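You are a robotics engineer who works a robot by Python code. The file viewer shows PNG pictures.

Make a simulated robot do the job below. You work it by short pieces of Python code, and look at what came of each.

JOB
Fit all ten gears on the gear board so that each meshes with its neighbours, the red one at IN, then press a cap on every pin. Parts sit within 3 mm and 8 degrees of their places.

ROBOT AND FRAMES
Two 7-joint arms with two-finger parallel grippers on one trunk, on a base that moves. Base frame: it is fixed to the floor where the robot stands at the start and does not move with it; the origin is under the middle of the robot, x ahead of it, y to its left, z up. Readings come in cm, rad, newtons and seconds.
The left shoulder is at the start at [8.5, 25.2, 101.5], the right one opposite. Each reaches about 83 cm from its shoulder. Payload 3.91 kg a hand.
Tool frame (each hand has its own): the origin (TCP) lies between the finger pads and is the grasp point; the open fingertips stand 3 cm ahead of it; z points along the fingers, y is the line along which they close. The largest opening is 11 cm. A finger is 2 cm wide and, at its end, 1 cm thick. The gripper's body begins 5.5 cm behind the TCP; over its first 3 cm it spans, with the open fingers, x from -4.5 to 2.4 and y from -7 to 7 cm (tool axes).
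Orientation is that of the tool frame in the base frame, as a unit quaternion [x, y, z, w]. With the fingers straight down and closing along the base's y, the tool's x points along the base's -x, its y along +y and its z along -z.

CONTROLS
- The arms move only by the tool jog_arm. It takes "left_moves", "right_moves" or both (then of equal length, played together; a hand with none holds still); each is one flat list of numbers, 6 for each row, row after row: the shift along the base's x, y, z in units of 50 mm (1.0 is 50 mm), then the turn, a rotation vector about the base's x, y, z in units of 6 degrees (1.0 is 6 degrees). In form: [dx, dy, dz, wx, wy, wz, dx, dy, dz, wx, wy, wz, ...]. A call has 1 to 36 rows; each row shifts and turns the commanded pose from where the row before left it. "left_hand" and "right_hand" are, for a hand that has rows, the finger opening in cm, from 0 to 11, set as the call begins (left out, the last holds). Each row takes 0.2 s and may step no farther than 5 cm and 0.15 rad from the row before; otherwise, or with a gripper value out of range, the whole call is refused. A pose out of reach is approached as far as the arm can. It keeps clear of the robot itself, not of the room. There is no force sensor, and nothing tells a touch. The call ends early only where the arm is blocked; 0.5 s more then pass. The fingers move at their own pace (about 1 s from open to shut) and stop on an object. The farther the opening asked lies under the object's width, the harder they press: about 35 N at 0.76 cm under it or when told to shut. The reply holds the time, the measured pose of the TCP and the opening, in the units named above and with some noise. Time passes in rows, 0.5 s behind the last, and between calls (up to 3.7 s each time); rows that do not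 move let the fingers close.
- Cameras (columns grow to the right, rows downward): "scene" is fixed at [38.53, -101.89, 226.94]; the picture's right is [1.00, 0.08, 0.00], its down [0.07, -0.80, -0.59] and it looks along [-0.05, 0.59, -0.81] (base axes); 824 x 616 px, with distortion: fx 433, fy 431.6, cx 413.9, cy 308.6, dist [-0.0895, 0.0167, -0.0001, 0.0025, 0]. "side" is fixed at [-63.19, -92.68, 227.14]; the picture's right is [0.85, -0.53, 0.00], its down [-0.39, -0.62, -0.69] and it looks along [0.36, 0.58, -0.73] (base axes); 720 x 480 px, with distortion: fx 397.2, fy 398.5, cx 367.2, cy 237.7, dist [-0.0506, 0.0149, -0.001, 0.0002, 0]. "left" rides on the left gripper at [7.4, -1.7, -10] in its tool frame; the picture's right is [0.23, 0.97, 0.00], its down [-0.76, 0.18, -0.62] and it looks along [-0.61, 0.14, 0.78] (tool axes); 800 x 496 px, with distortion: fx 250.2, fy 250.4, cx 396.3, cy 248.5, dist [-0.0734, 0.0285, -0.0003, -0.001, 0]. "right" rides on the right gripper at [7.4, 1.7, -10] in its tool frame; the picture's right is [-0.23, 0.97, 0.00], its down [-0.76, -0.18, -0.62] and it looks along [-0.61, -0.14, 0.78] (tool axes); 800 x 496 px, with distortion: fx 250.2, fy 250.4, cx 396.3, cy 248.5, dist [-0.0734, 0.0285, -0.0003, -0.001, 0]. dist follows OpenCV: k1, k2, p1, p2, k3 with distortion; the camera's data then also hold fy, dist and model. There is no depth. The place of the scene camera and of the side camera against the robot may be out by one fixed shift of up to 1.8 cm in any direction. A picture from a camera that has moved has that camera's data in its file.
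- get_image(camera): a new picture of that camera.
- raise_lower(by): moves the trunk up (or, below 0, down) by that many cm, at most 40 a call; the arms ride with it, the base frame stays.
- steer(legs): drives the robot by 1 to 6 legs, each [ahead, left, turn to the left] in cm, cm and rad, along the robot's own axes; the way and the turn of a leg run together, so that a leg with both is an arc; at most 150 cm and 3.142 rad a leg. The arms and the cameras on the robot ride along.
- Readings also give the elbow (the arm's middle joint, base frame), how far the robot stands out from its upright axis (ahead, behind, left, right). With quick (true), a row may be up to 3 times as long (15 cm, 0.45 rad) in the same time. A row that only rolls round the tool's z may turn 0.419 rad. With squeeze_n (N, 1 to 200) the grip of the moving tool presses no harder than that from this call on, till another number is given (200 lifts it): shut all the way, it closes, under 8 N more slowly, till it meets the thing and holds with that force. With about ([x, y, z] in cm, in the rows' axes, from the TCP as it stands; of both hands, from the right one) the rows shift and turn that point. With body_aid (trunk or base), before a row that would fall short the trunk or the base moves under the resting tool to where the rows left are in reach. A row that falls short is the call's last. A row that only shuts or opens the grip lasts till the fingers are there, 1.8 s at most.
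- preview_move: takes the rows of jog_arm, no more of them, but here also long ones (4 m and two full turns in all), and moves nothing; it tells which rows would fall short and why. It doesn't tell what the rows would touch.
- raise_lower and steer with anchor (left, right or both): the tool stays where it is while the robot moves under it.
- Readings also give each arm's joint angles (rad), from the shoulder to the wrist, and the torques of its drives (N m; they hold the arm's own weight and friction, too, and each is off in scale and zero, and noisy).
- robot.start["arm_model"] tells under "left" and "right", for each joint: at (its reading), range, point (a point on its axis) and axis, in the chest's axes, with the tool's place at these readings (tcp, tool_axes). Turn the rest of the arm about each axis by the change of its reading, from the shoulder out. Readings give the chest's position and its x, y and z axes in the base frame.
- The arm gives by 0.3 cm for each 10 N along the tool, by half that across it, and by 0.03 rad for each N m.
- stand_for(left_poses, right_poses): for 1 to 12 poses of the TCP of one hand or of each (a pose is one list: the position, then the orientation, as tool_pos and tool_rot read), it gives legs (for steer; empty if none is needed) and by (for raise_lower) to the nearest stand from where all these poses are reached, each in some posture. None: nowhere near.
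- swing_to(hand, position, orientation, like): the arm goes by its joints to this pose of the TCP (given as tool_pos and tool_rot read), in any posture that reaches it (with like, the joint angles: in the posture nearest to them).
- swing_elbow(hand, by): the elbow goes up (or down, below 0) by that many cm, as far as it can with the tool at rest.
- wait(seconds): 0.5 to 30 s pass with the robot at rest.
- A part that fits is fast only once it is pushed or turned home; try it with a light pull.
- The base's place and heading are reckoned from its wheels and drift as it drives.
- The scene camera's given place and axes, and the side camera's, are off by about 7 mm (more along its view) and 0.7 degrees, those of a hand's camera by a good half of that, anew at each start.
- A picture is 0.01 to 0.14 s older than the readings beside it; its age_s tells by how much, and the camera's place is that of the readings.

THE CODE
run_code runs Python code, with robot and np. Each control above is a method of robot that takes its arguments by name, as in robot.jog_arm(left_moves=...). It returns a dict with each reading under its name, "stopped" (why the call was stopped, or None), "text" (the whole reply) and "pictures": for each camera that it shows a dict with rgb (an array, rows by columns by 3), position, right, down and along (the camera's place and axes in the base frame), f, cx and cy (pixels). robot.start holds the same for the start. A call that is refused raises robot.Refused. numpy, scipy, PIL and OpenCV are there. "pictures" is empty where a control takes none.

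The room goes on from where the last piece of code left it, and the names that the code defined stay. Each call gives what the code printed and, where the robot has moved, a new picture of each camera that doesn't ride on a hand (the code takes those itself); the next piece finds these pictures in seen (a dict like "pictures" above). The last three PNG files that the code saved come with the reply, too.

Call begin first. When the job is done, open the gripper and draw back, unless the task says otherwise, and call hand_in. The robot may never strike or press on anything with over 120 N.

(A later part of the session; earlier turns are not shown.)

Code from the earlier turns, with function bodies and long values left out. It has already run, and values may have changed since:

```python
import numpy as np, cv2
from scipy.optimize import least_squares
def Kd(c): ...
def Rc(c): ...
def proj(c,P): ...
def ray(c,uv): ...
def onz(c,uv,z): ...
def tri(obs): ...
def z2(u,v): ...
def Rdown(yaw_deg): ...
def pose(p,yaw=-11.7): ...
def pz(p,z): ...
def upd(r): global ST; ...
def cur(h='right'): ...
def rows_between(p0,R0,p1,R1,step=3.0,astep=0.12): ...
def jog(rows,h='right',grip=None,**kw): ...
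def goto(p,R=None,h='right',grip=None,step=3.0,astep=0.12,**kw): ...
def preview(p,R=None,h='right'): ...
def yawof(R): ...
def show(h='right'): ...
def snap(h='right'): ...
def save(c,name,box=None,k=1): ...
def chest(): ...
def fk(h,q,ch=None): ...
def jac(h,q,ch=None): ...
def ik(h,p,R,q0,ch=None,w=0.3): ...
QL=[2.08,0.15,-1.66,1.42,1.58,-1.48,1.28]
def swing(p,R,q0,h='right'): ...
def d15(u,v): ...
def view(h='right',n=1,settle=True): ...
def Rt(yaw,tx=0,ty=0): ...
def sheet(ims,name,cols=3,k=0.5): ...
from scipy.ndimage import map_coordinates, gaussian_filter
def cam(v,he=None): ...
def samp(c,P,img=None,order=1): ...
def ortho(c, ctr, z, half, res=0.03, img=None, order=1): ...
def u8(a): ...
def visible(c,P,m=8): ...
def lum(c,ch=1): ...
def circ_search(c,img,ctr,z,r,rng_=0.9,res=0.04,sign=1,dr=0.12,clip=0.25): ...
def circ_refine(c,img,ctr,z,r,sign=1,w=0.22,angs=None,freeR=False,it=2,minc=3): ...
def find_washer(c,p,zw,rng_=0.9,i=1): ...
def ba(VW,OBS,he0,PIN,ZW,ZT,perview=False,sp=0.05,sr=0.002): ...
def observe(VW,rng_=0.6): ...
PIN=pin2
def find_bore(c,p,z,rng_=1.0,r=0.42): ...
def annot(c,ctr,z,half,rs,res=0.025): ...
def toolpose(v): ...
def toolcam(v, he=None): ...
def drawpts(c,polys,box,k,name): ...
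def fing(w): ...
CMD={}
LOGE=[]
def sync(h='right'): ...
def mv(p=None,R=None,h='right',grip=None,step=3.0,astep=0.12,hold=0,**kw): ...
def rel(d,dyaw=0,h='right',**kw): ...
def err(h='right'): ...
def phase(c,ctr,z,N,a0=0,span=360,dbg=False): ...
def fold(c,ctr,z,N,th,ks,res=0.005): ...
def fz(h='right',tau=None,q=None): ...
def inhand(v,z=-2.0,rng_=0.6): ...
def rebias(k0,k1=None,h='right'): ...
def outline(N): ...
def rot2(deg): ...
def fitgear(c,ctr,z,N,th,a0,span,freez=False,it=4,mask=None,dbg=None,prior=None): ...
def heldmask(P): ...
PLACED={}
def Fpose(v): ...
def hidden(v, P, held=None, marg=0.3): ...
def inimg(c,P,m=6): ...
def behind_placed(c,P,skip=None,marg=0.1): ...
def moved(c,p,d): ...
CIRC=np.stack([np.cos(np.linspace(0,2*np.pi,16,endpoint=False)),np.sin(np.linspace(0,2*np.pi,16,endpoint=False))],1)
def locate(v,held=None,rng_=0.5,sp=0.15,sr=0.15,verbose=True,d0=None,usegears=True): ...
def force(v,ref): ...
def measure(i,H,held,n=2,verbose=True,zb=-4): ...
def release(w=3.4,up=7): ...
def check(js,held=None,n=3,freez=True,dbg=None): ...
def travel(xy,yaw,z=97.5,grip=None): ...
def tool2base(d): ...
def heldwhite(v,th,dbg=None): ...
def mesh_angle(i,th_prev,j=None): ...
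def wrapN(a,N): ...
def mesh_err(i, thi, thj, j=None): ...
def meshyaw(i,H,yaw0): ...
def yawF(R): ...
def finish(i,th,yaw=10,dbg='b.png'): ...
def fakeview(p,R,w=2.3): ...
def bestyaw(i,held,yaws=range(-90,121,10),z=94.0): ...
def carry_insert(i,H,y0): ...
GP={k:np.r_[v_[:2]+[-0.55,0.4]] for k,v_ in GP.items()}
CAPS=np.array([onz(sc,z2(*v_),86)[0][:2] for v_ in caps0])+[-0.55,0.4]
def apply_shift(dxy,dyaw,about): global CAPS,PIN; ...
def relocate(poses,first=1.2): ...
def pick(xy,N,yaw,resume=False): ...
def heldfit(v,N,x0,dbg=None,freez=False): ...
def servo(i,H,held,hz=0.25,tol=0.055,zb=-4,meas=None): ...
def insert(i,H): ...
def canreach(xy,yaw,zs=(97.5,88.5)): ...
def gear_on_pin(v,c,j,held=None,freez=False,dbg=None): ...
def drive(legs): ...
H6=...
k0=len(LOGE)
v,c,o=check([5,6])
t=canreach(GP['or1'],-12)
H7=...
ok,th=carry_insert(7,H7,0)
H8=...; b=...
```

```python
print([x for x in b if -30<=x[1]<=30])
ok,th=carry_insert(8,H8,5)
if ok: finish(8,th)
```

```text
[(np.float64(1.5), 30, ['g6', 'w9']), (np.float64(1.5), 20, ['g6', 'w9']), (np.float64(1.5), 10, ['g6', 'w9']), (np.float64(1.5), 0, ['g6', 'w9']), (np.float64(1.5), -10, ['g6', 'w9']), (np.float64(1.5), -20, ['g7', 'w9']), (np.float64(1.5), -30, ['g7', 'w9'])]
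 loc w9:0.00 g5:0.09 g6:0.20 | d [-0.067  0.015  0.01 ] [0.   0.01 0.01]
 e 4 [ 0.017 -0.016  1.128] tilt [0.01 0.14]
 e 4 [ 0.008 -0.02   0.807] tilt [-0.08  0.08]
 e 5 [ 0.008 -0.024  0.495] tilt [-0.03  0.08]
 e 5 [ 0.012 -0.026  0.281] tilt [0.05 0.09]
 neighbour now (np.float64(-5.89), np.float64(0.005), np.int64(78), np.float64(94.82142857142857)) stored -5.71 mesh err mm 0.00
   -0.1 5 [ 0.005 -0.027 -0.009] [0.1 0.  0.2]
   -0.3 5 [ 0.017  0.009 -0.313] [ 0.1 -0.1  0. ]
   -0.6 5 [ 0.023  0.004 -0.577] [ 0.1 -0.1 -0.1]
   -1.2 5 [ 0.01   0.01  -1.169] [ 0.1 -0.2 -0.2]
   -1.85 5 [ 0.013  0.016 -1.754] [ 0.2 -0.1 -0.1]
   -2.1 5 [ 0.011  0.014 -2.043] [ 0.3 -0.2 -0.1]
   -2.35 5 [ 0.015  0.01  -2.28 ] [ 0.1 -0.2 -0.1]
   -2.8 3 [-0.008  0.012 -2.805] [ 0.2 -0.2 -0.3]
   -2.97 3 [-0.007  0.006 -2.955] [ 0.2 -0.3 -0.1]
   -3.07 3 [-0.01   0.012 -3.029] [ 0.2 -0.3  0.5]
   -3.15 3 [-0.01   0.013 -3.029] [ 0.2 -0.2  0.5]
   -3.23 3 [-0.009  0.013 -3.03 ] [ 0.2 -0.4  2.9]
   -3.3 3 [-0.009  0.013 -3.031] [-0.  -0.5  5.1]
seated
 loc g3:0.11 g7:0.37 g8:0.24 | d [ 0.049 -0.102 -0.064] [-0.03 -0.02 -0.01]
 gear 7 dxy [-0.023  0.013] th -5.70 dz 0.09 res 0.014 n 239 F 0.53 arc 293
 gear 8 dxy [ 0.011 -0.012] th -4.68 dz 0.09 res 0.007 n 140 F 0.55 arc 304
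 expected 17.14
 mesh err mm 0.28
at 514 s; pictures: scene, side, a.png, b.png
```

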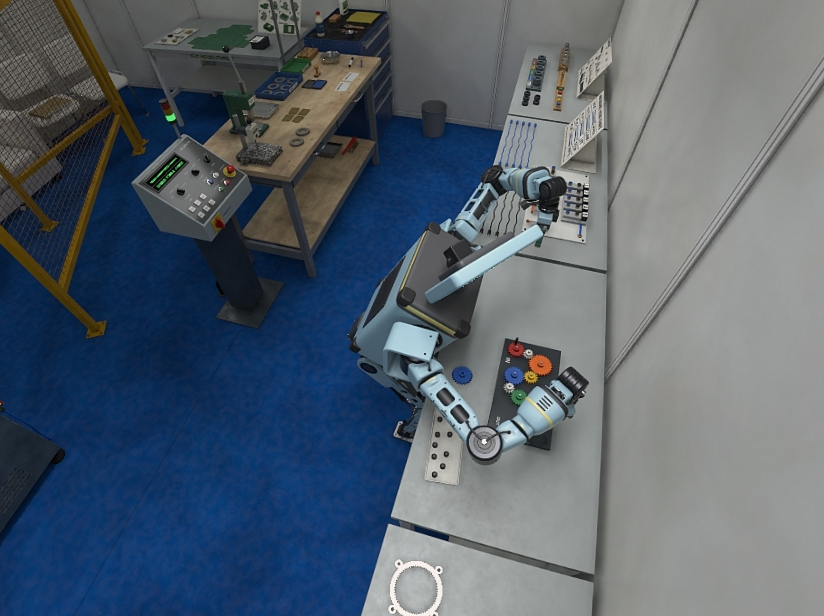

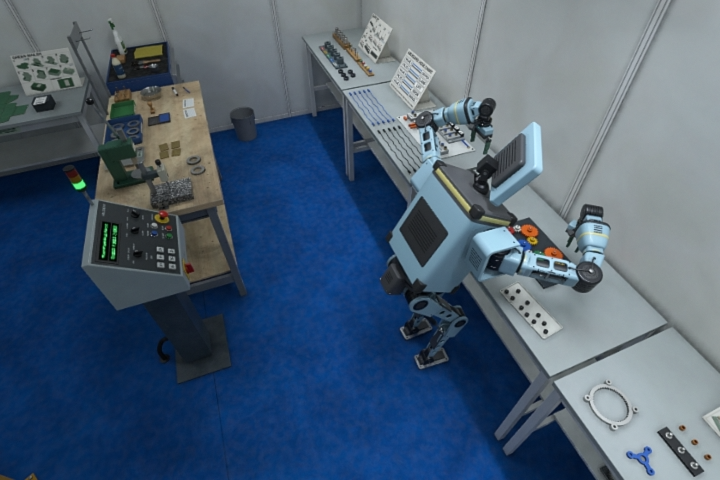

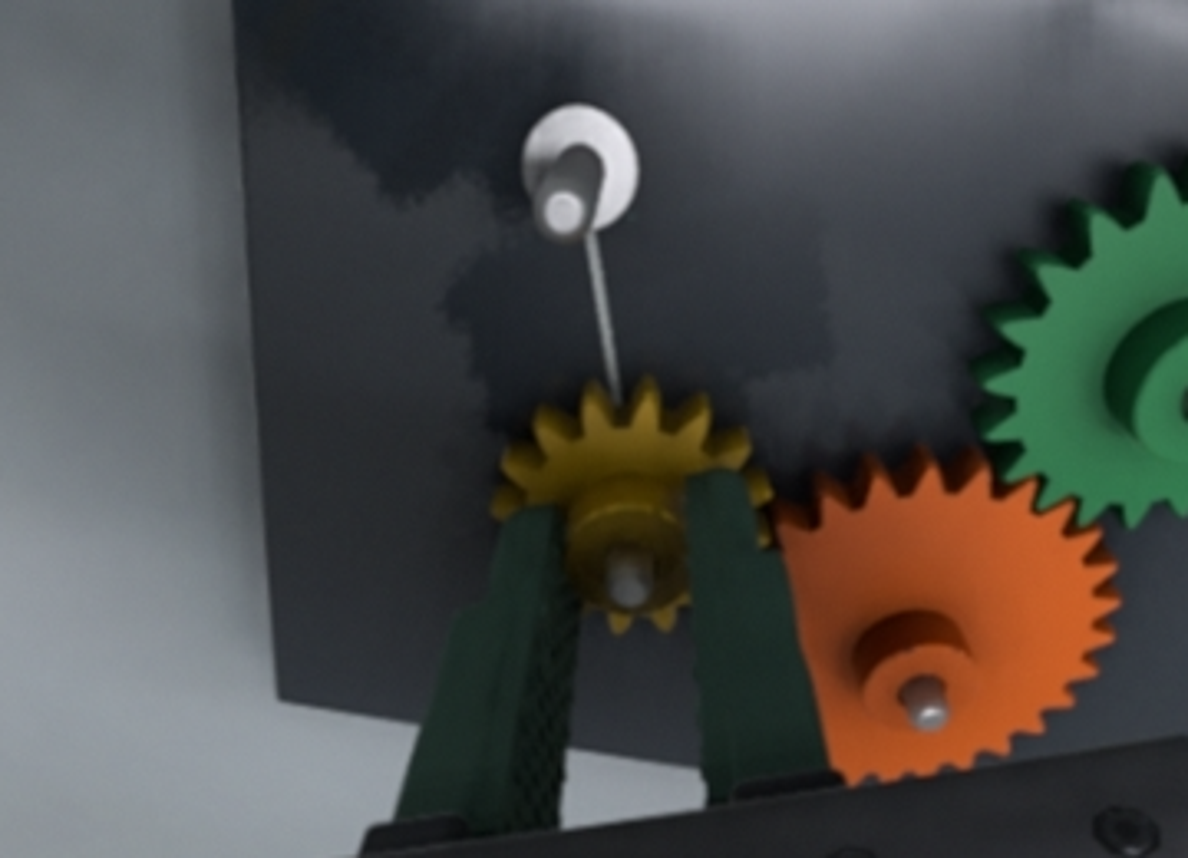

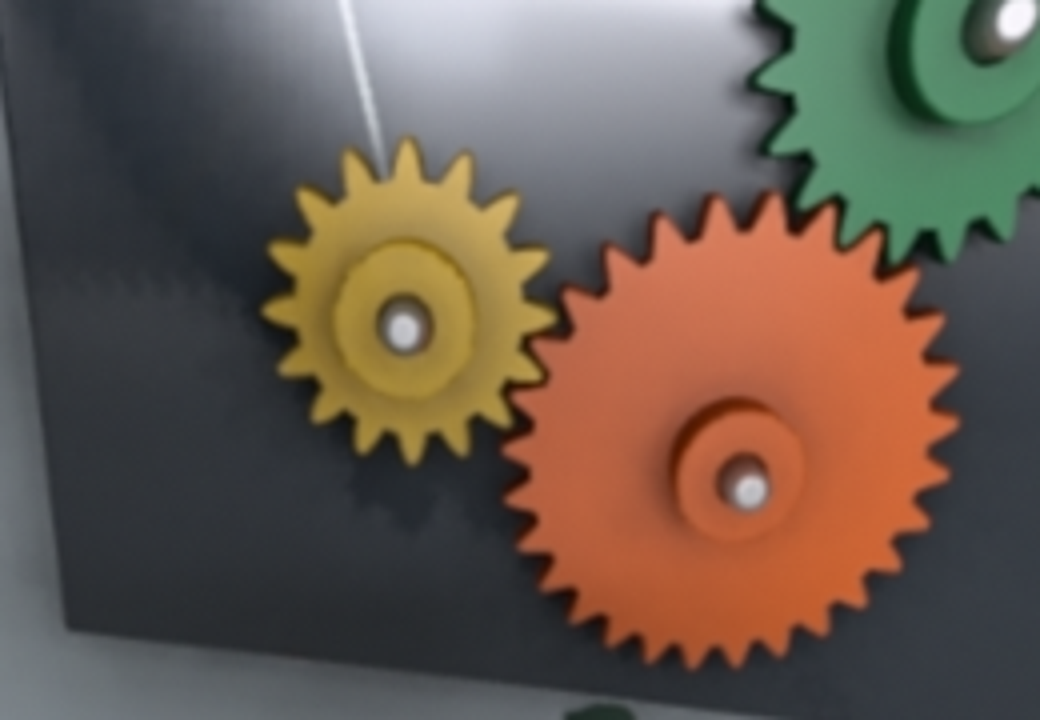

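```python
cp,cR=chest(); ex=np.array([np.cos(-0.2),np.sin(-0.2),0]); ey=np.array([-ex[1],ex[0],0])
tg=[('blue1',np.r_[GP['blue1'],89]),('cap0',np.r_[CAPS[0],89]),('cap3',np.r_[CAPS[3],89]),('cap9',np.r_[CAPS[9],89]),('pin0',np.r_[PIN[0],97]),('pin2',np.r_[PIN[2],97]),('pin7',np.r_[PIN[7],97])]
for du in (-10,-13,-16):
    for dv in (0,4,8):
        ch=(cp+du*ex+dv*ey,cR); out=[]
        for n,p in tg:
            q,e,mg=ik('right',p,Rdown(-12),np.array(QL),ch); out.append('%s q2=%.2f q4=%.2f%s'%(n,q[1],q[3],'!' if e>0.1 else ''))
        print(du,dv,' | '.join(out))
```

```text
-10 0 blue1 q2=0.69 q4=2.45 | cap0 q2=1.32 q4=2.51! | cap3 q2=1.70 q4=2.51! | cap9 q2=1.94 q4=2.17 | pin0 q2=0.16 q4=1.56 | pin2 q2=0.16 q4=1.21 | pin7 q2=0.55 q4=1.40
-10 4 blue1 q2=0.85 q4=2.50 | cap0 q2=1.50 q4=2.51! | cap3 q2=1.92 q4=2.46 | cap9 q2=1.94 q4=2.06 | pin0 q2=0.28 q4=1.66 | pin2 q2=0.27 q4=1.30 | pin7 q2=0.64 q4=1.42
-10 8 blue1 q2=1.01 q4=2.51! | cap0 q2=1.67 q4=2.51! | cap3 q2=1.96 q4=2.37 | cap9 q2=1.94 q4=1.93 | pin0 q2=0.40 q4=1.75 | pin2 q2=0.37 q4=1.37 | pin7 q2=0.71 q4=1.42
-13 0 blue1 q2=0.70 q4=2.36 | cap0 q2=1.30 q4=2.51! | cap3 q2=1.88 q4=2.44 | cap9 q2=1.87 q4=2.09 | pin0 q2=0.14 q4=1.43 | pin2 q2=0.09 q4=1.02 | pin7 q2=0.48 q4=1.23
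-13 4 blue1 q2=0.85 q4=2.40 | cap0 q2=1.46 q4=2.51! | cap3 q2=1.85 q4=2.37 | cap9 q2=1.88 q4=1.98 | pin0 q2=0.25 q4=1.54 | pin2 q2=0.20 q4=1.12 | pin7 q2=0.56 q4=1.24
-13 8 blue1 q2=1.00 q4=2.43 | cap0 q2=1.88 q4=2.50 | cap3 q2=1.90 q4=2.29 | cap9 q2=1.87 q4=1.86 | pin0 q2=0.36 q4=1.62 | pin2 q2=0.31 q4=1.20 | pin7 q2=0.63 q4=1.24
-16 0 blue1 q2=0.69 q4=2.26 | cap0 q2=1.27 q4=2.47 | cap3 q2=1.52 q4=2.35 | cap9 q2=1.78 q4=2.01 | pin0 q2=0.10 q4=1.29 | pin2 q2=-0.01 q4=0.77 | pin7 q2=0.39 q4=1.02
-16 4 blue1 q2=0.83 q4=2.30 | cap0 q2=1.40 q4=2.45 | cap3 q2=1.80 q4=2.28 | cap9 q2=1.81 q4=1.90 | pin0 q2=0.21 q4=1.40 | pin2 q2=0.11 q4=0.90 | pin7 q2=0.46 q4=1.04
-16 8 blue1 q2=0.97 q4=2.33 | cap0 q2=1.52 q4=2.40 | cap3 q2=1.81 q4=2.20 | cap9 q2=1.78 q4=1.77 | pin0 q2=0.32 q4=1.48 | pin2 q2=0.22 q4=1.00 | pin7 q2=0.53 q4=1.04
at 514 s; pictures: none, as the robot has not moved
```

```python
travel([76,-36],-12,98)
drive([[-16.5,1,0]])
k0=len(LOGE)
v=relocate([([69,-42],-12),([72,-36],-12),([69,-39],20),([70,-45],-12),([73,-44],10)]); rebias(k0)
v,c,o=check([7,8]); print(PLACED); PLACED.update(o)
t=canreach(GP['blue1'],-12); print(t)
if 'every row' in t:
    H9,v=pick(GP['blue1'],24,-12); show()
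    b=bestyaw(9,3.9,range(-150,121,10)); print(b[:8])
```

```text
base [14.84, -5.27, -0.199]
 loc w9:0.01 g5:0.14 g6:0.23 g7:0.17 g8:0.23 | d [ 0.005 -0.192 -0.04 ] [-0.05 -0.01 -0.04]
 first [-0.01  0.19] 0.04
 loc w9:0.01 g3:0.19 g4:0.16 g5:0.12 g6:0.13 g8:0.13 | d [ 0.085  0.189 -0.095] [-0.12  0.06 -0.04]
 loc w9:0.01 g4:0.08 g5:0.17 g6:0.10 g8:0.13 | d [-0.088  0.016  0.085] [-0.08  0.08 -0.02]
 loc w9:0.01 g6:0.16 g7:0.26 g8:0.16 | d [ 0.1    0.145 -0.038] [ 0.04 -0.07 -0.02]
 loc w9:0.02 g5:0.21 g6:0.23 g8:0.20 | d [-0.202  0.211 -0.063] [-0.09  0.02 -0.16]
 then [ 0.01 -0.14  0.06]
rebias [0.116 0.036 0.088 0.116 0.001 0.039]
 loc w9:0.02 g5:0.31 g6:0.18 g8:0.19 | d [-0.173  0.054 -0.074] [-0.    0.03 -0.07]
 gear 7 dxy [-0.035  0.003] th -5.71 dz 0.14 res 0.011 n 94 F 0.52 arc 108
 gear 8 dxy [-0.    -0.016] th -4.58 dz 0.19 res 0.003 n 89 F 0.52 arc 194
{0: np.float64(7.012317492873491), 1: np.float64(7.016505738773354), 2: np.float64(2.8851346954510313), 3: np.float64(-1.7227480802110402), 4: np.float64(7.391447672944305), 5: np.float64(-2.2622031192271477), 6: np.float64(8.784432411099033), 7: np.float64(-5.591827795172573), 8: np.float64(-4.577620402406018)}
every row is in reach
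 bore [-0.553  0.297] 0.45 1.0 0.91
 bore [-0.047  0.006] fit [-0.085 -0.017 -5.    -2.082 -0.008] 0.016 dz 0.13
 bore [0.054 0.036] fit [ 0.009  0.02  -5.    -2.064 -0.009] 0.015 dz 0.12
  z 89.15 [ 0.  -0.1  0.3];  z 89.03 [ 0.3 -0.1  3.1];
 width 2.31
 held [-0.031  0.058 -3.    -1.845 -0.021] 0.008 127 free z [-0.031  0.058 -3.001 -1.844 -0.021] bore [0.02  0.065] w 2.31
right [ 48.63 -26.45  91.96] yaw -11.93 tilt [-0.13 -0.1 ] w 2.31 q [1.948, 0.716, -1.442, 2.276, 1.527, -1.669, 1.562]
[(1.2, -20, ['g5', 'g6', 'g7']), (1.2, -130, ['g5', 'g6', 'g8']), (1.2, -140, ['g5', 'g6', 'g8']), (1.2, -150, ['g5', 'g6', 'g8']), (0.8, 20, ['g5', 'g6']), (0.8, 10, ['g5', 'g6']), (0.8, 0, ['g5', 'g6']), (0.8, -10, ['g5', 'g6'])]
at 541 s; pictures: scene, side, a.png
```

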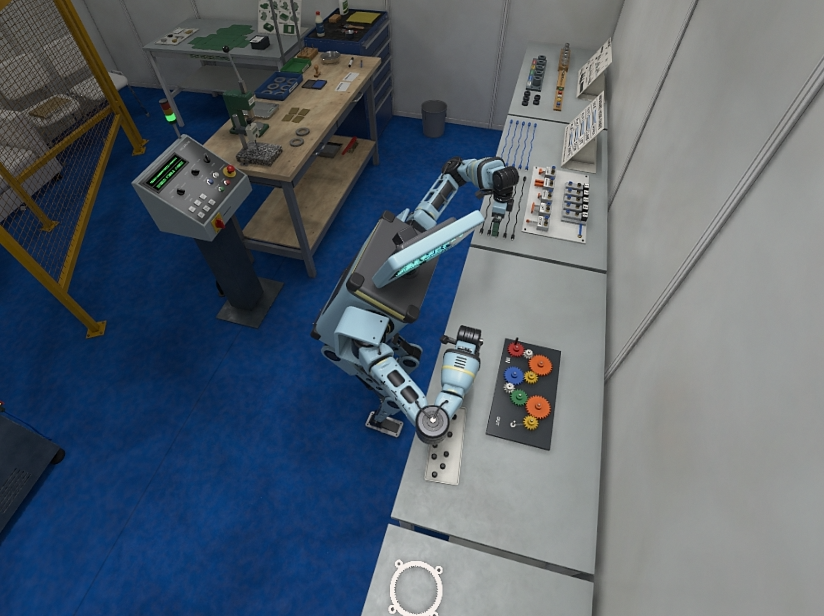

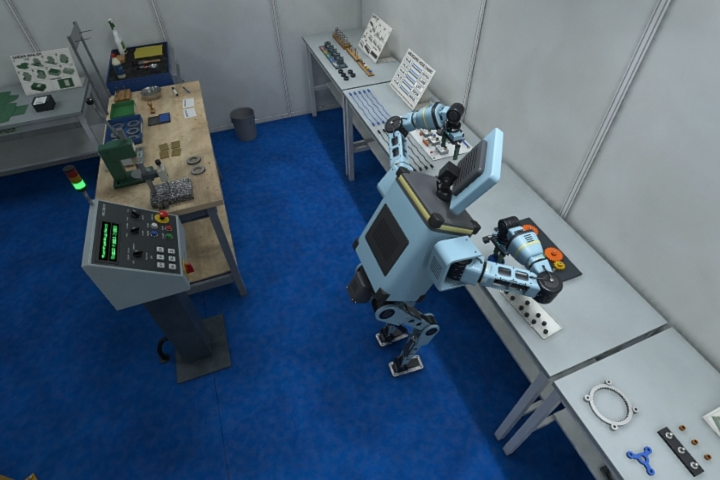

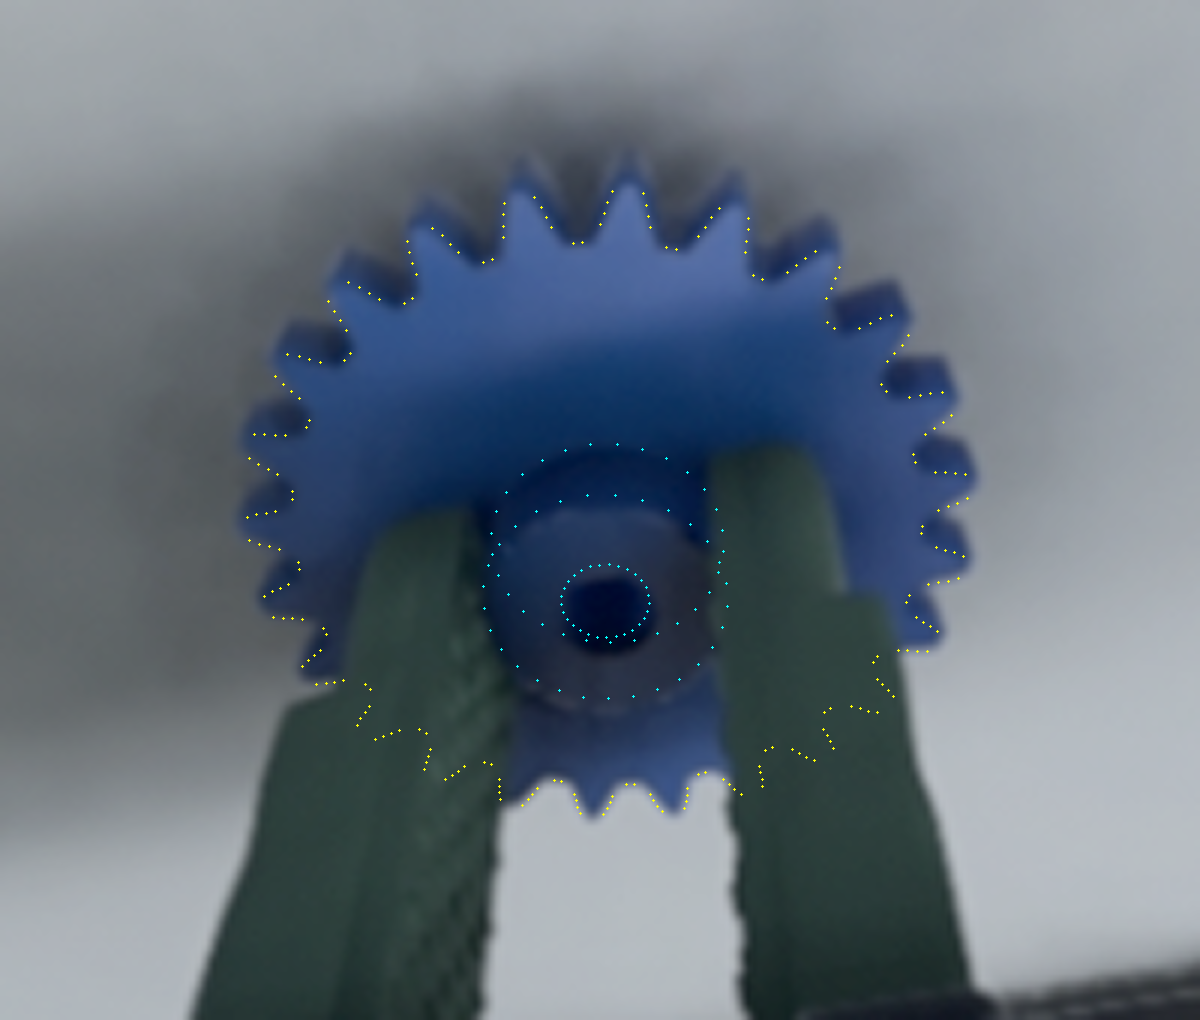

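```python
yaw=meshyaw(9,H9,-122); print(yaw)
travel([62,-38],-40); t=canreach(PIN[9],yaw,(97.5,90.4)); print(t)
if 'every row' in t:
    ok,th=carry_insert(9,H9,-122); show()
    if ok: finish(9,th)
```

```text
-122.68719542027873
every row is in reach
 loc g5:0.14 g6:0.17 g8:0.17 | d [ 0.115  0.053 -0.086] [-0.   -0.02  0.  ]
 e 3 [ 0.012 -0.004  1.118] tilt [ 0.03 -0.2 ]
 e 2 [ 0.043 -0.009  0.82 ] tilt [ 0.19 -0.19]
 e 2 [ 0.041 -0.009  0.591] tilt [ 0.19 -0.16]
 e 2 [ 0.021 -0.015  0.243] tilt [ 0.04 -0.21]
 neighbour now (np.float64(-4.59), np.float64(0.007), np.int64(135), np.float64(285.0)) stored -4.58 mesh err mm 0.00
   -0.1 2 [-0.032  0.048 -0.068] [ 0.  -0.1  0.1]
   -0.3 1 [-0.006  0.07  -0.205] [ 0.4 -0.5  0.7]
   -0.6 1 [-0.004  0.071 -0.505] [ 0.2 -0.2 -0.1]
   -1.2 1 [-0.001  0.024 -1.281] [ 0.1 -0.1 -0. ]
   -1.85 1 [-0.006  0.039 -1.865] [ 0.1 -0.1 -0.1]
   -2.1 2 [-0.008  0.021 -2.125] [ 0.1 -0.2 -0.1]
   -2.35 2 [-0.011  0.024 -2.363] [ 0.2 -0.1 -0.2]
   -2.8 1 [-0.011  0.032 -2.869] [ 0.2 -0.1 -0.1]
   -2.97 1 [-0.007  0.024 -2.967] [ 0.1 -0.2 -0.1]
   -3.07 2 [-0.011  0.033 -3.036] [ 0.3 -0.3  1.8]
   -3.15 2 [-0.011  0.034 -3.038] [ 0.2 -0.3  3.3]
   -3.23 2 [-0.011  0.034 -3.038] [ 0.  -0.6  5.1]
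seated
right [ 66.37 -44.85  90.57] yaw -122.77 tilt [-0.01  0.26] w 2.31 q [1.969, 0.764, -1.433, 1.468, 1.487, -1.62, 2.639]
 loc g5:0.16 g6:0.27 g8:0.19 g9:0.24 | d [-0.018  0.027 -0.012] [-0.   -0.    0.01]
 gear 8 dxy [ 0.003 -0.015] th -4.76 dz 0.19 res 0.004 n 72 F 0.53 arc 151
 gear 9 dxy [-0.001  0.016] th -4.30 dz 0.01 res 0.013 n 218 F 0.54 arc 323
 expected 10.47
 mesh err mm 0.07
at 573 s; pictures: scene, side, a.png, b.png
```

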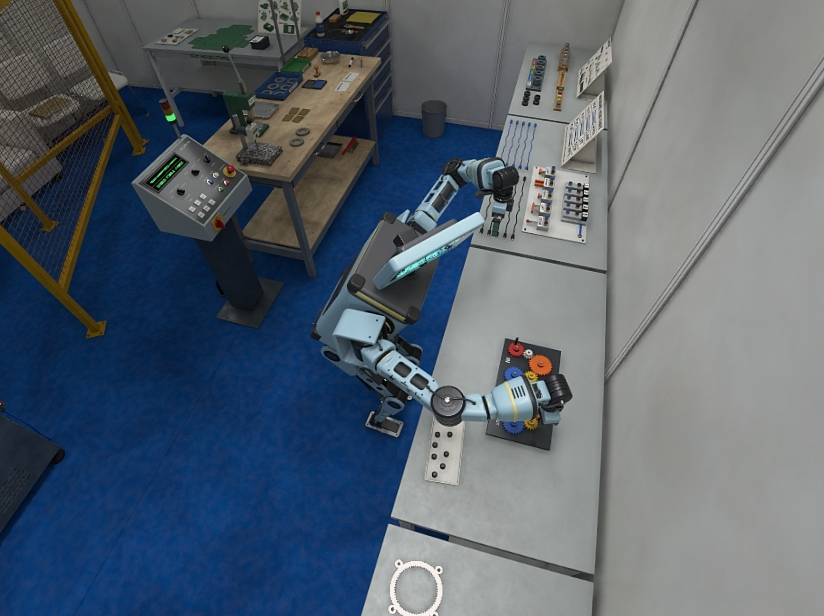

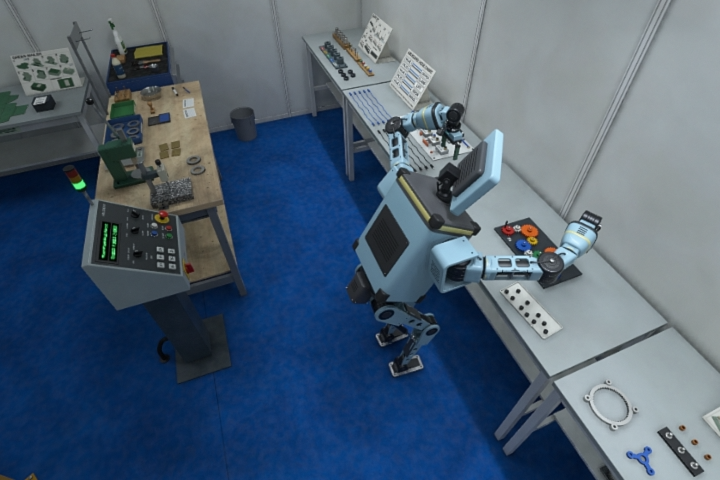

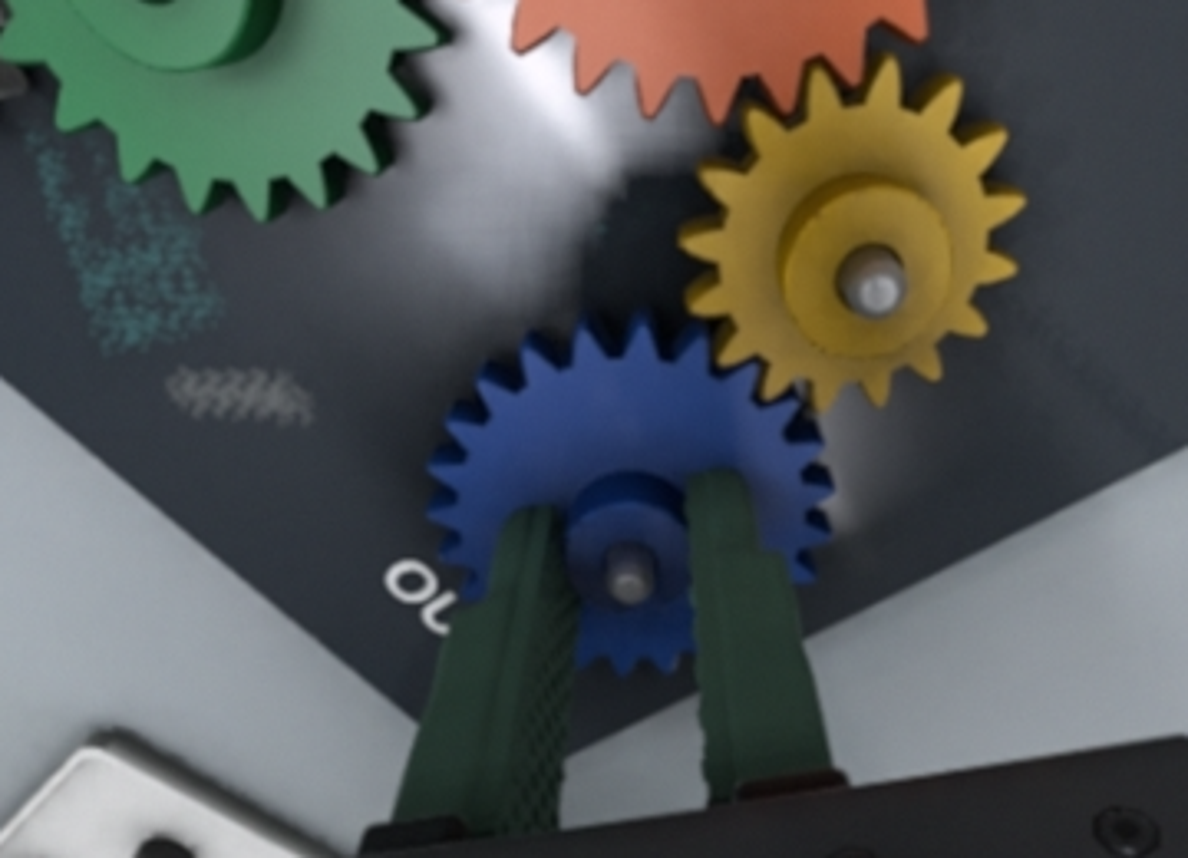

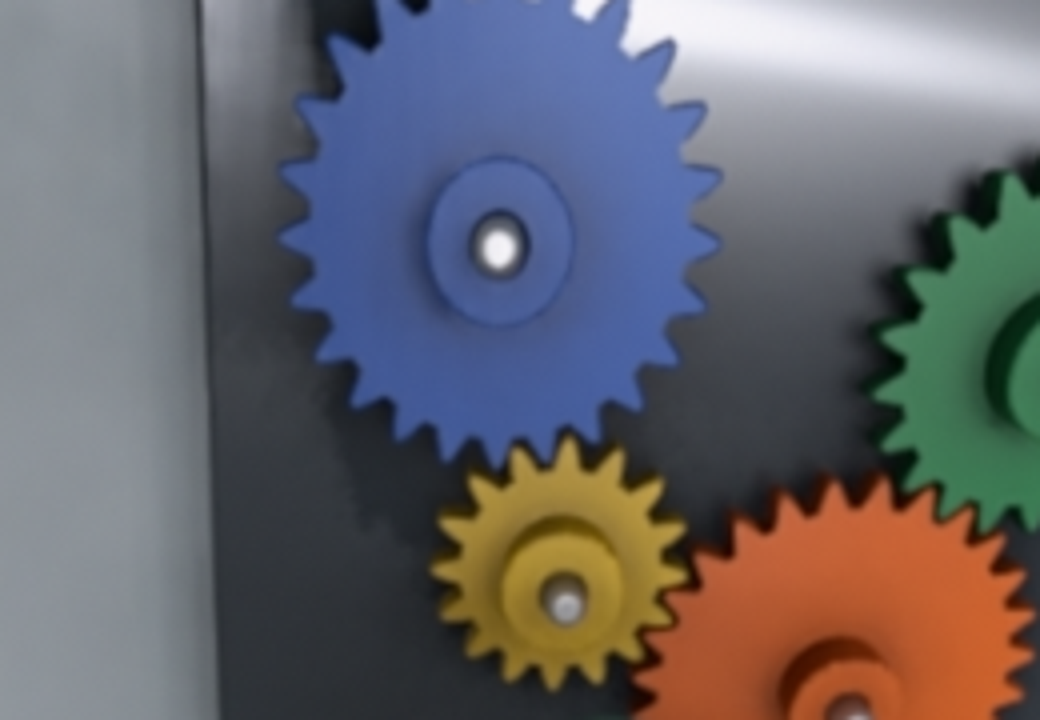

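```python
print(CAPS.round(1))
CVW=[]
for xy,yaw,z in [([53,-45],-12,96),([49,-47],-12,94),([50,-55],-12,95),([47,-47],40,94.5),([47,-52],-60,94.5),([47,-62],-12,95)]:
    t=canreach(xy,yaw,(z,))
    if 'every row' not in t: print(xy,t); continue
    mv([xy[0],xy[1],z],Rdown(yaw)); v=view(n=3); v['cmd']=CMD['right']; CVW.append(v); show()
sheet([v['rgb'][:300,100:700] for v in CVW],'a.png',2,1.2)
save(CVW[1],'b.png',(250,40,550,260),4)
```

```text
[[ 42.2 -40.7]
 [ 46.8 -43.3]
 [ 41.9 -44.6]
 [ 41.5 -50. ]
 [ 45.5 -49.6]
 [ 40.8 -53.7]
 [ 44.7 -56.4]
 [ 40.7 -57.5]
 [ 43.7 -60.5]
 [ 41.3 -63.4]]
right [ 53.17 -45.04  96.11] yaw -11.71 tilt [ 0.09 -0.24] w 3.2 q [1.998, 1.11, -1.37, 2.021, 1.595, -1.709, 0.918]
right [ 49.06 -47.03  94.01] yaw -11.71 tilt [ 0.09 -0.24] w 3.2 q [1.943, 1.255, -1.37, 2.138, 1.574, -1.658, 0.887]
right [ 49.94 -55.16  94.98] yaw -11.71 tilt [ 0.09 -0.24] w 3.2 q [1.932, 1.333, -1.332, 1.943, 1.573, -1.679, 0.613]
right [ 47.   -47.03  94.58] yaw 39.62 tilt [-0.07 -0.15] w 3.2 q [1.908, 1.306, -1.326, 2.201, 1.587, -1.67, 0.0]
right [ 46.89 -52.03  94.43] yaw -60.00 tilt [-0.2   0.11] w 3.2 q [1.852, 1.384, -1.281, 2.101, 1.581, -1.66, 1.56]
right [ 46.97 -61.97  94.93] yaw -11.82 tilt [-0.25 -0.2 ] w 3.2 q [1.831, 1.463, -1.218, 1.85, 1.573, -1.686, 0.393]
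at 588 s; pictures: scene, side, a.png, b.png
```

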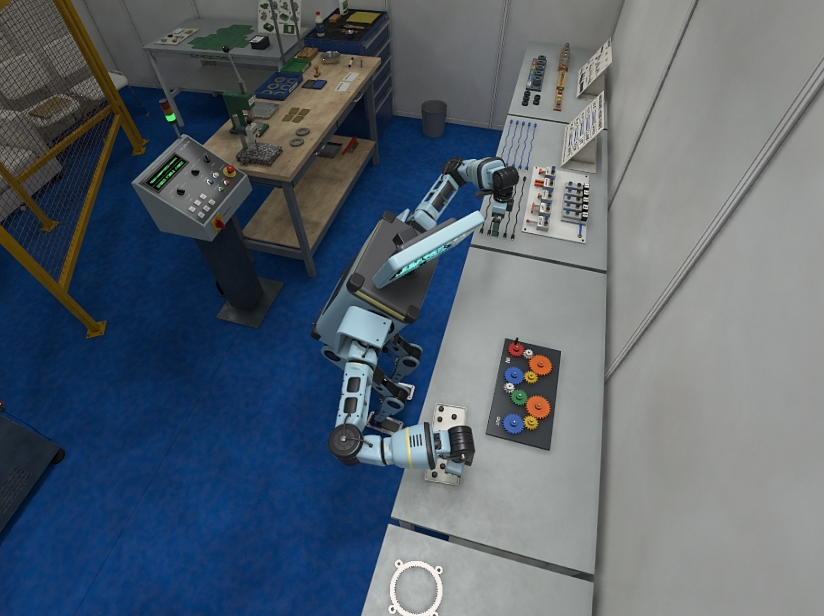

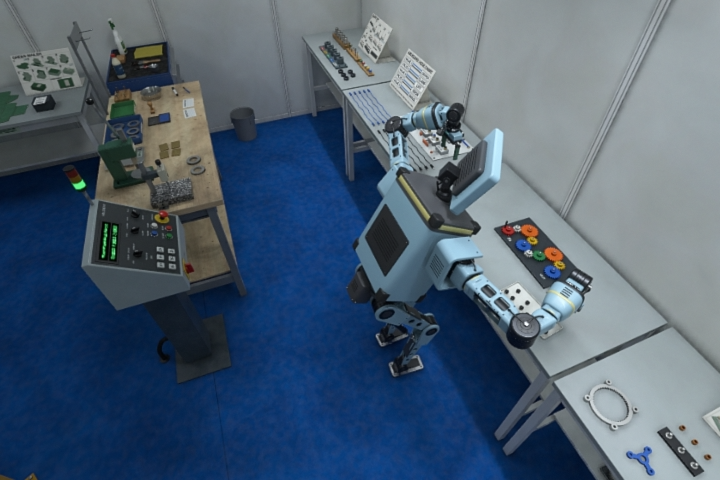

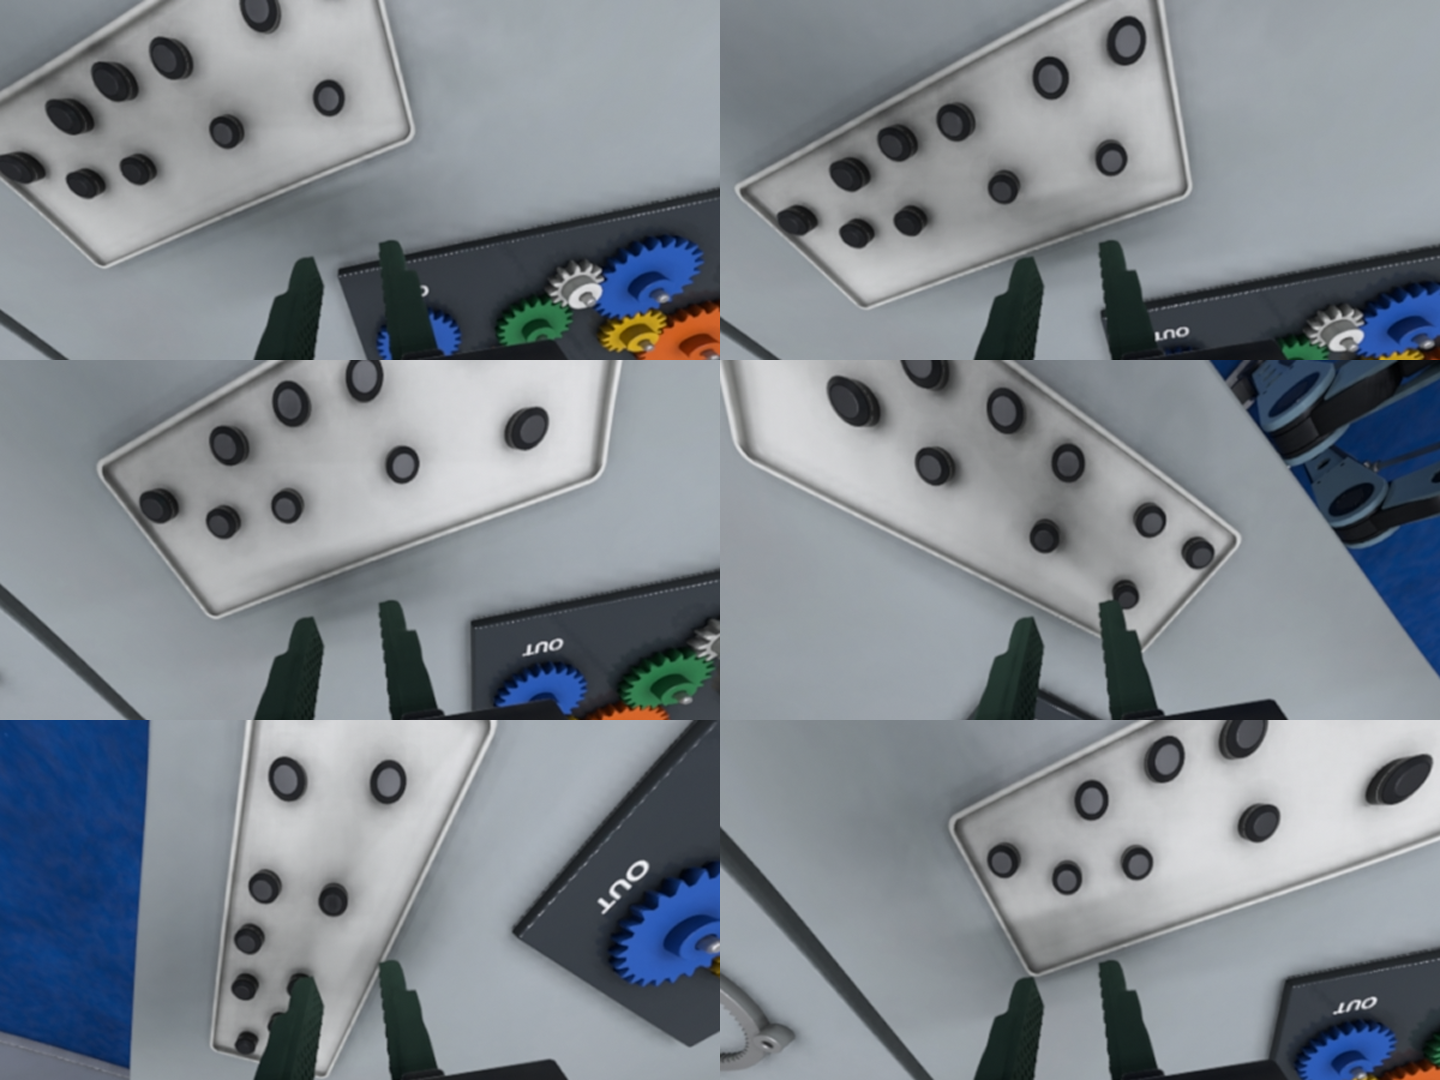

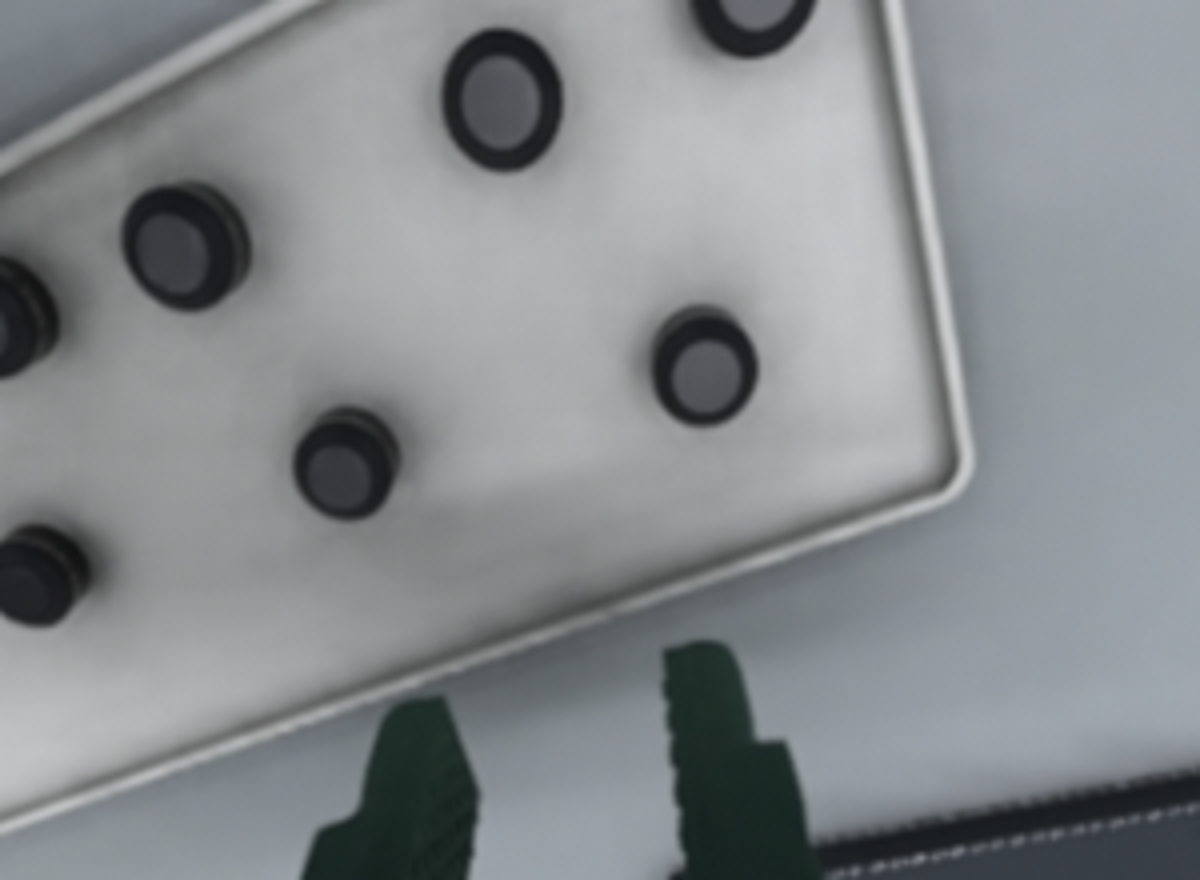

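```python
from scipy.spatial import ConvexHull
def cmdcam(v):
    f=fakeview(*v['cmd']); f['rgb']=v['rgb']; a=cam(f); b=cam(v); c=dict(b)
    c['position']=0.5*(a['position']+b['position']); return c
A24=np.linspace(0,2*np.pi,48,endpoint=False); C48=np.stack([np.cos(A24),np.sin(A24)],1)
def caphull(c,xy,prof):
    P=np.concatenate([np.c_[np.array(xy)+r_*C48,np.full(48,z)] for r_,z in prof]); uv=proj(c,P); h=ConvexHull(uv); return h.equations,uv[h.vertices]
def hulldist(eq,E): return (E@eq[:,:2].T+eq[:,2]).max(1)
def blob_edges(c,xy,z,n=48):
    img=c['rgb'].astype(np.float32).mean(2); u=proj(c,np.r_[xy,z])[0]; 
    x0,y0=int(u[0])-45,int(u[1])-45
    if u[1]<22 or u[0]<25 or u[0]>775: return None
    x0=max(x0,0);y0=max(y0,0); sub=img[y0:y0+90,x0:x0+90]; bg=np.percentile(sub,70)
    from scipy import ndimage as ni
    m=ni.binary_fill_holes(sub<0.5*bg); lab,k=ni.label(m); 
    if k==0: return None
    cm=np.array(ni.center_of_mass(m,lab,range(1,k+1)))[:,::-1]+[x0,y0]; j=np.argmin(np.linalg.norm(cm-u,axis=1)); area=(lab==j+1).sum()
    if np.linalg.norm(cm[j]-u)>22 or area>2500 or area<120: return None
    A=np.linspace(0,2*np.pi,n,endpoint=False); E=[]; mm=(lab==j+1).astype(np.float32)
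    for a in A:
        d=np.array([np.cos(a),np.sin(a)]); t=np.arange(0,40,0.25); p=cm[j]+t[:,None]*d
        ins=map_coordinates(mm,[p[:,1]-y0,p[:,0]-x0],order=1)>0.5; r0=t[ins].max()
        t=r0+np.arange(-3,3.01,0.1); p=cm[j]+t[:,None]*d; pr=map_coordinates(img,[p[:,1],p[:,0]],order=3,mode='nearest')
        g=np.clip(np.gradient(pr),0,None); w=np.clip(g-0.6*g.max(),0,None)
        if w.sum()>0 and p[:,1].min()>0: E.append(cm[j]+d*(w*t).sum()/w.sum())
    return np.array(E)
OB=[]
for j,v in enumerate(CVW):
    c=cmdcam(v)
    for k in range(10):
        P=np.r_[CAPS[k],86]
        if hidden(v,np.c_[CAPS[k]+1.8*CIRC,np.full(16,86)]).any() or np.linalg.norm(P-c['position'])>26: continue
        E=blob_edges(c,CAPS[k],86)
        if E is not None: OB.append((j,k,E))
print(len(OB))
CC=[cmdcam(v) for v in CVW]
def un(x): return x[:20].reshape(10,2),[(x[20],x[21]),(x[20],x[22]),(x[23],x[24])],x[25:].reshape(-1,3)
def f(x):
    cp_,prof,dv_=un(x); R=[]
    for j,k,E in OB:
        c=dict(CC[j]); c['position']=c['position']+dv_[j]; R.append(hulldist(caphull(c,cp_[k],prof)[0],E))
    return np.r_[np.concatenate(R),dv_.ravel()/0.06*1.5,(x[23]-0.62)*20]
x0=np.r_[CAPS.ravel(),1.0,85.2,86.2,0.62,86.5,np.zeros(3*len(CVW))]
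o=least_squares(f,x0,loss='soft_l1',f_scale=0.3,max_nfev=40); cp_,prof,dv_=un(o.x)
print(cp_.round(2),np.round(prof,3),dv_.round(2),np.median(np.abs(o.fun)))
T=[]
for j,k in [(5,1),(3,7),(0,7),(1,8),(4,4),(2,1)]:
    c=dict(CC[j]); c['position']=c['position']+dv_[j]; u=proj(c,np.r_[cp_[k],86])[0].astype(int)-36; u=u.clip(0)
    im=cv2.resize(u8(255*(c['rgb'][u[1]:u[1]+72,u[0]:u[0]+72]/255.)**0.55),None,fx=6,fy=6,interpolation=cv2.INTER_CUBIC)
    for r_,z in prof:
        for p_ in (proj(c,np.c_[cp_[k]+r_*CIRC,np.full(16,z)])-u+.5)*6-.5: cv2.circle(im,(int(p_[0]),int(p_[1])),1,(255,255,0),-1)
    T.append(im)
sheet(T,'a.png',3,1)
```

```text
41
[[ 41.83 -40.67]
 [ 46.42 -43.23]
 [ 41.6  -44.56]
 [ 41.1  -50.12]
 [ 45.25 -49.72]
 [ 40.47 -53.82]
 [ 44.4  -56.58]
 [ 40.47 -57.77]
 [ 43.44 -60.66]
 [ 40.97 -63.57]] [[ 0.878 85.372]
 [ 0.878 86.419]
 [ 0.62  86.5  ]] [[-0.02  0.05  0.  ]
 [ 0.   -0.01  0.02]
 [-0.06 -0.1  -0.08]
 [ 0.01 -0.07  0.03]
 [ 0.    0.03  0.  ]
 [ 0.01  0.01 -0.05]] 0.09865881280724409
at 588 s; pictures: a.png
```

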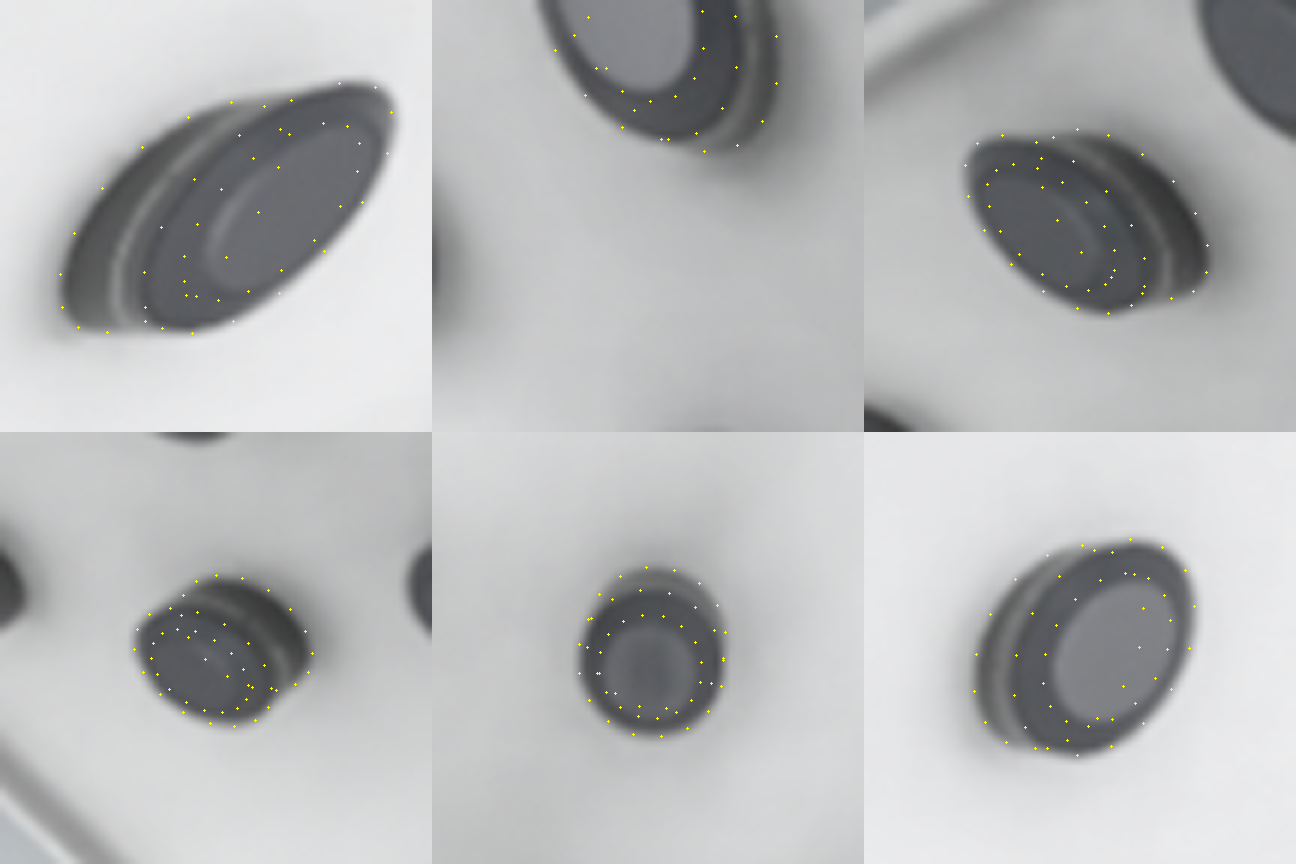

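```python
CAPS=cp_.copy()
for j in range(len(CC)): CC[j]=dict(CC[j]); CC[j]['position']=CC[j]['position']+dv_[j]
def s12(u,v,col,row): return ((u-720*col+.5)/1.2-.5+100,(v-360*row+.5)/1.2-.5)
print(tri([(CC[0],s12(411,133,0,0)),(CC[1],s12(1188,190,1,0)),(CC[2],s12(598,474,0,1))]))
print(tri([(CC[0],s12(103,265,0,0)),(CC[1],s12(866,306,1,0)),(CC[2],s12(214,615,0,1)),(CC[5],s12(1033,973,1,2))]))
print(tri([(CC[1],s12(738,189,1,0)),(CC[2],s12(100,467,0,1)),(CC[5],s12(953,825,1,2))]))
def rect(c,z):
    gx=np.arange(54,35,-0.05); gy=np.arange(-35,-69,-0.05); X,Y=np.meshgrid(gx,gy,indexing='ij')
    O=u8(samp(c,np.stack([X,Y,np.full_like(X,z)],-1))).copy()
    for k,p in enumerate(CAPS): cv2.circle(O,(int((-35-p[1])/0.05),int((54-p[0])/0.05)),18,(255,255,0),1)
    return O
sheet([rect(CC[j],85.9) for j in (1,3,4,5)],'a.png',2,1)
```

```text
(array([ 50.26279675, -39.55072374,  85.75497567]), [array([0.2, 0.9]), array([-0.1,  0.3]), array([ 0.2, -1.4])])
(array([ 48.51068791, -65.99331513,  85.56987847]), [array([ 0.4, -0.3]), array([-0.6, -0. ]), array([0.2, 0.4]), array([ 0.1, -0. ])])
(array([ 38.07340357, -65.16814524,  85.76610432]), [array([0.9, 0.8]), array([0.5, 1.2]), array([-0.7, -2.2])])
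at 588 s; pictures: a.png
```

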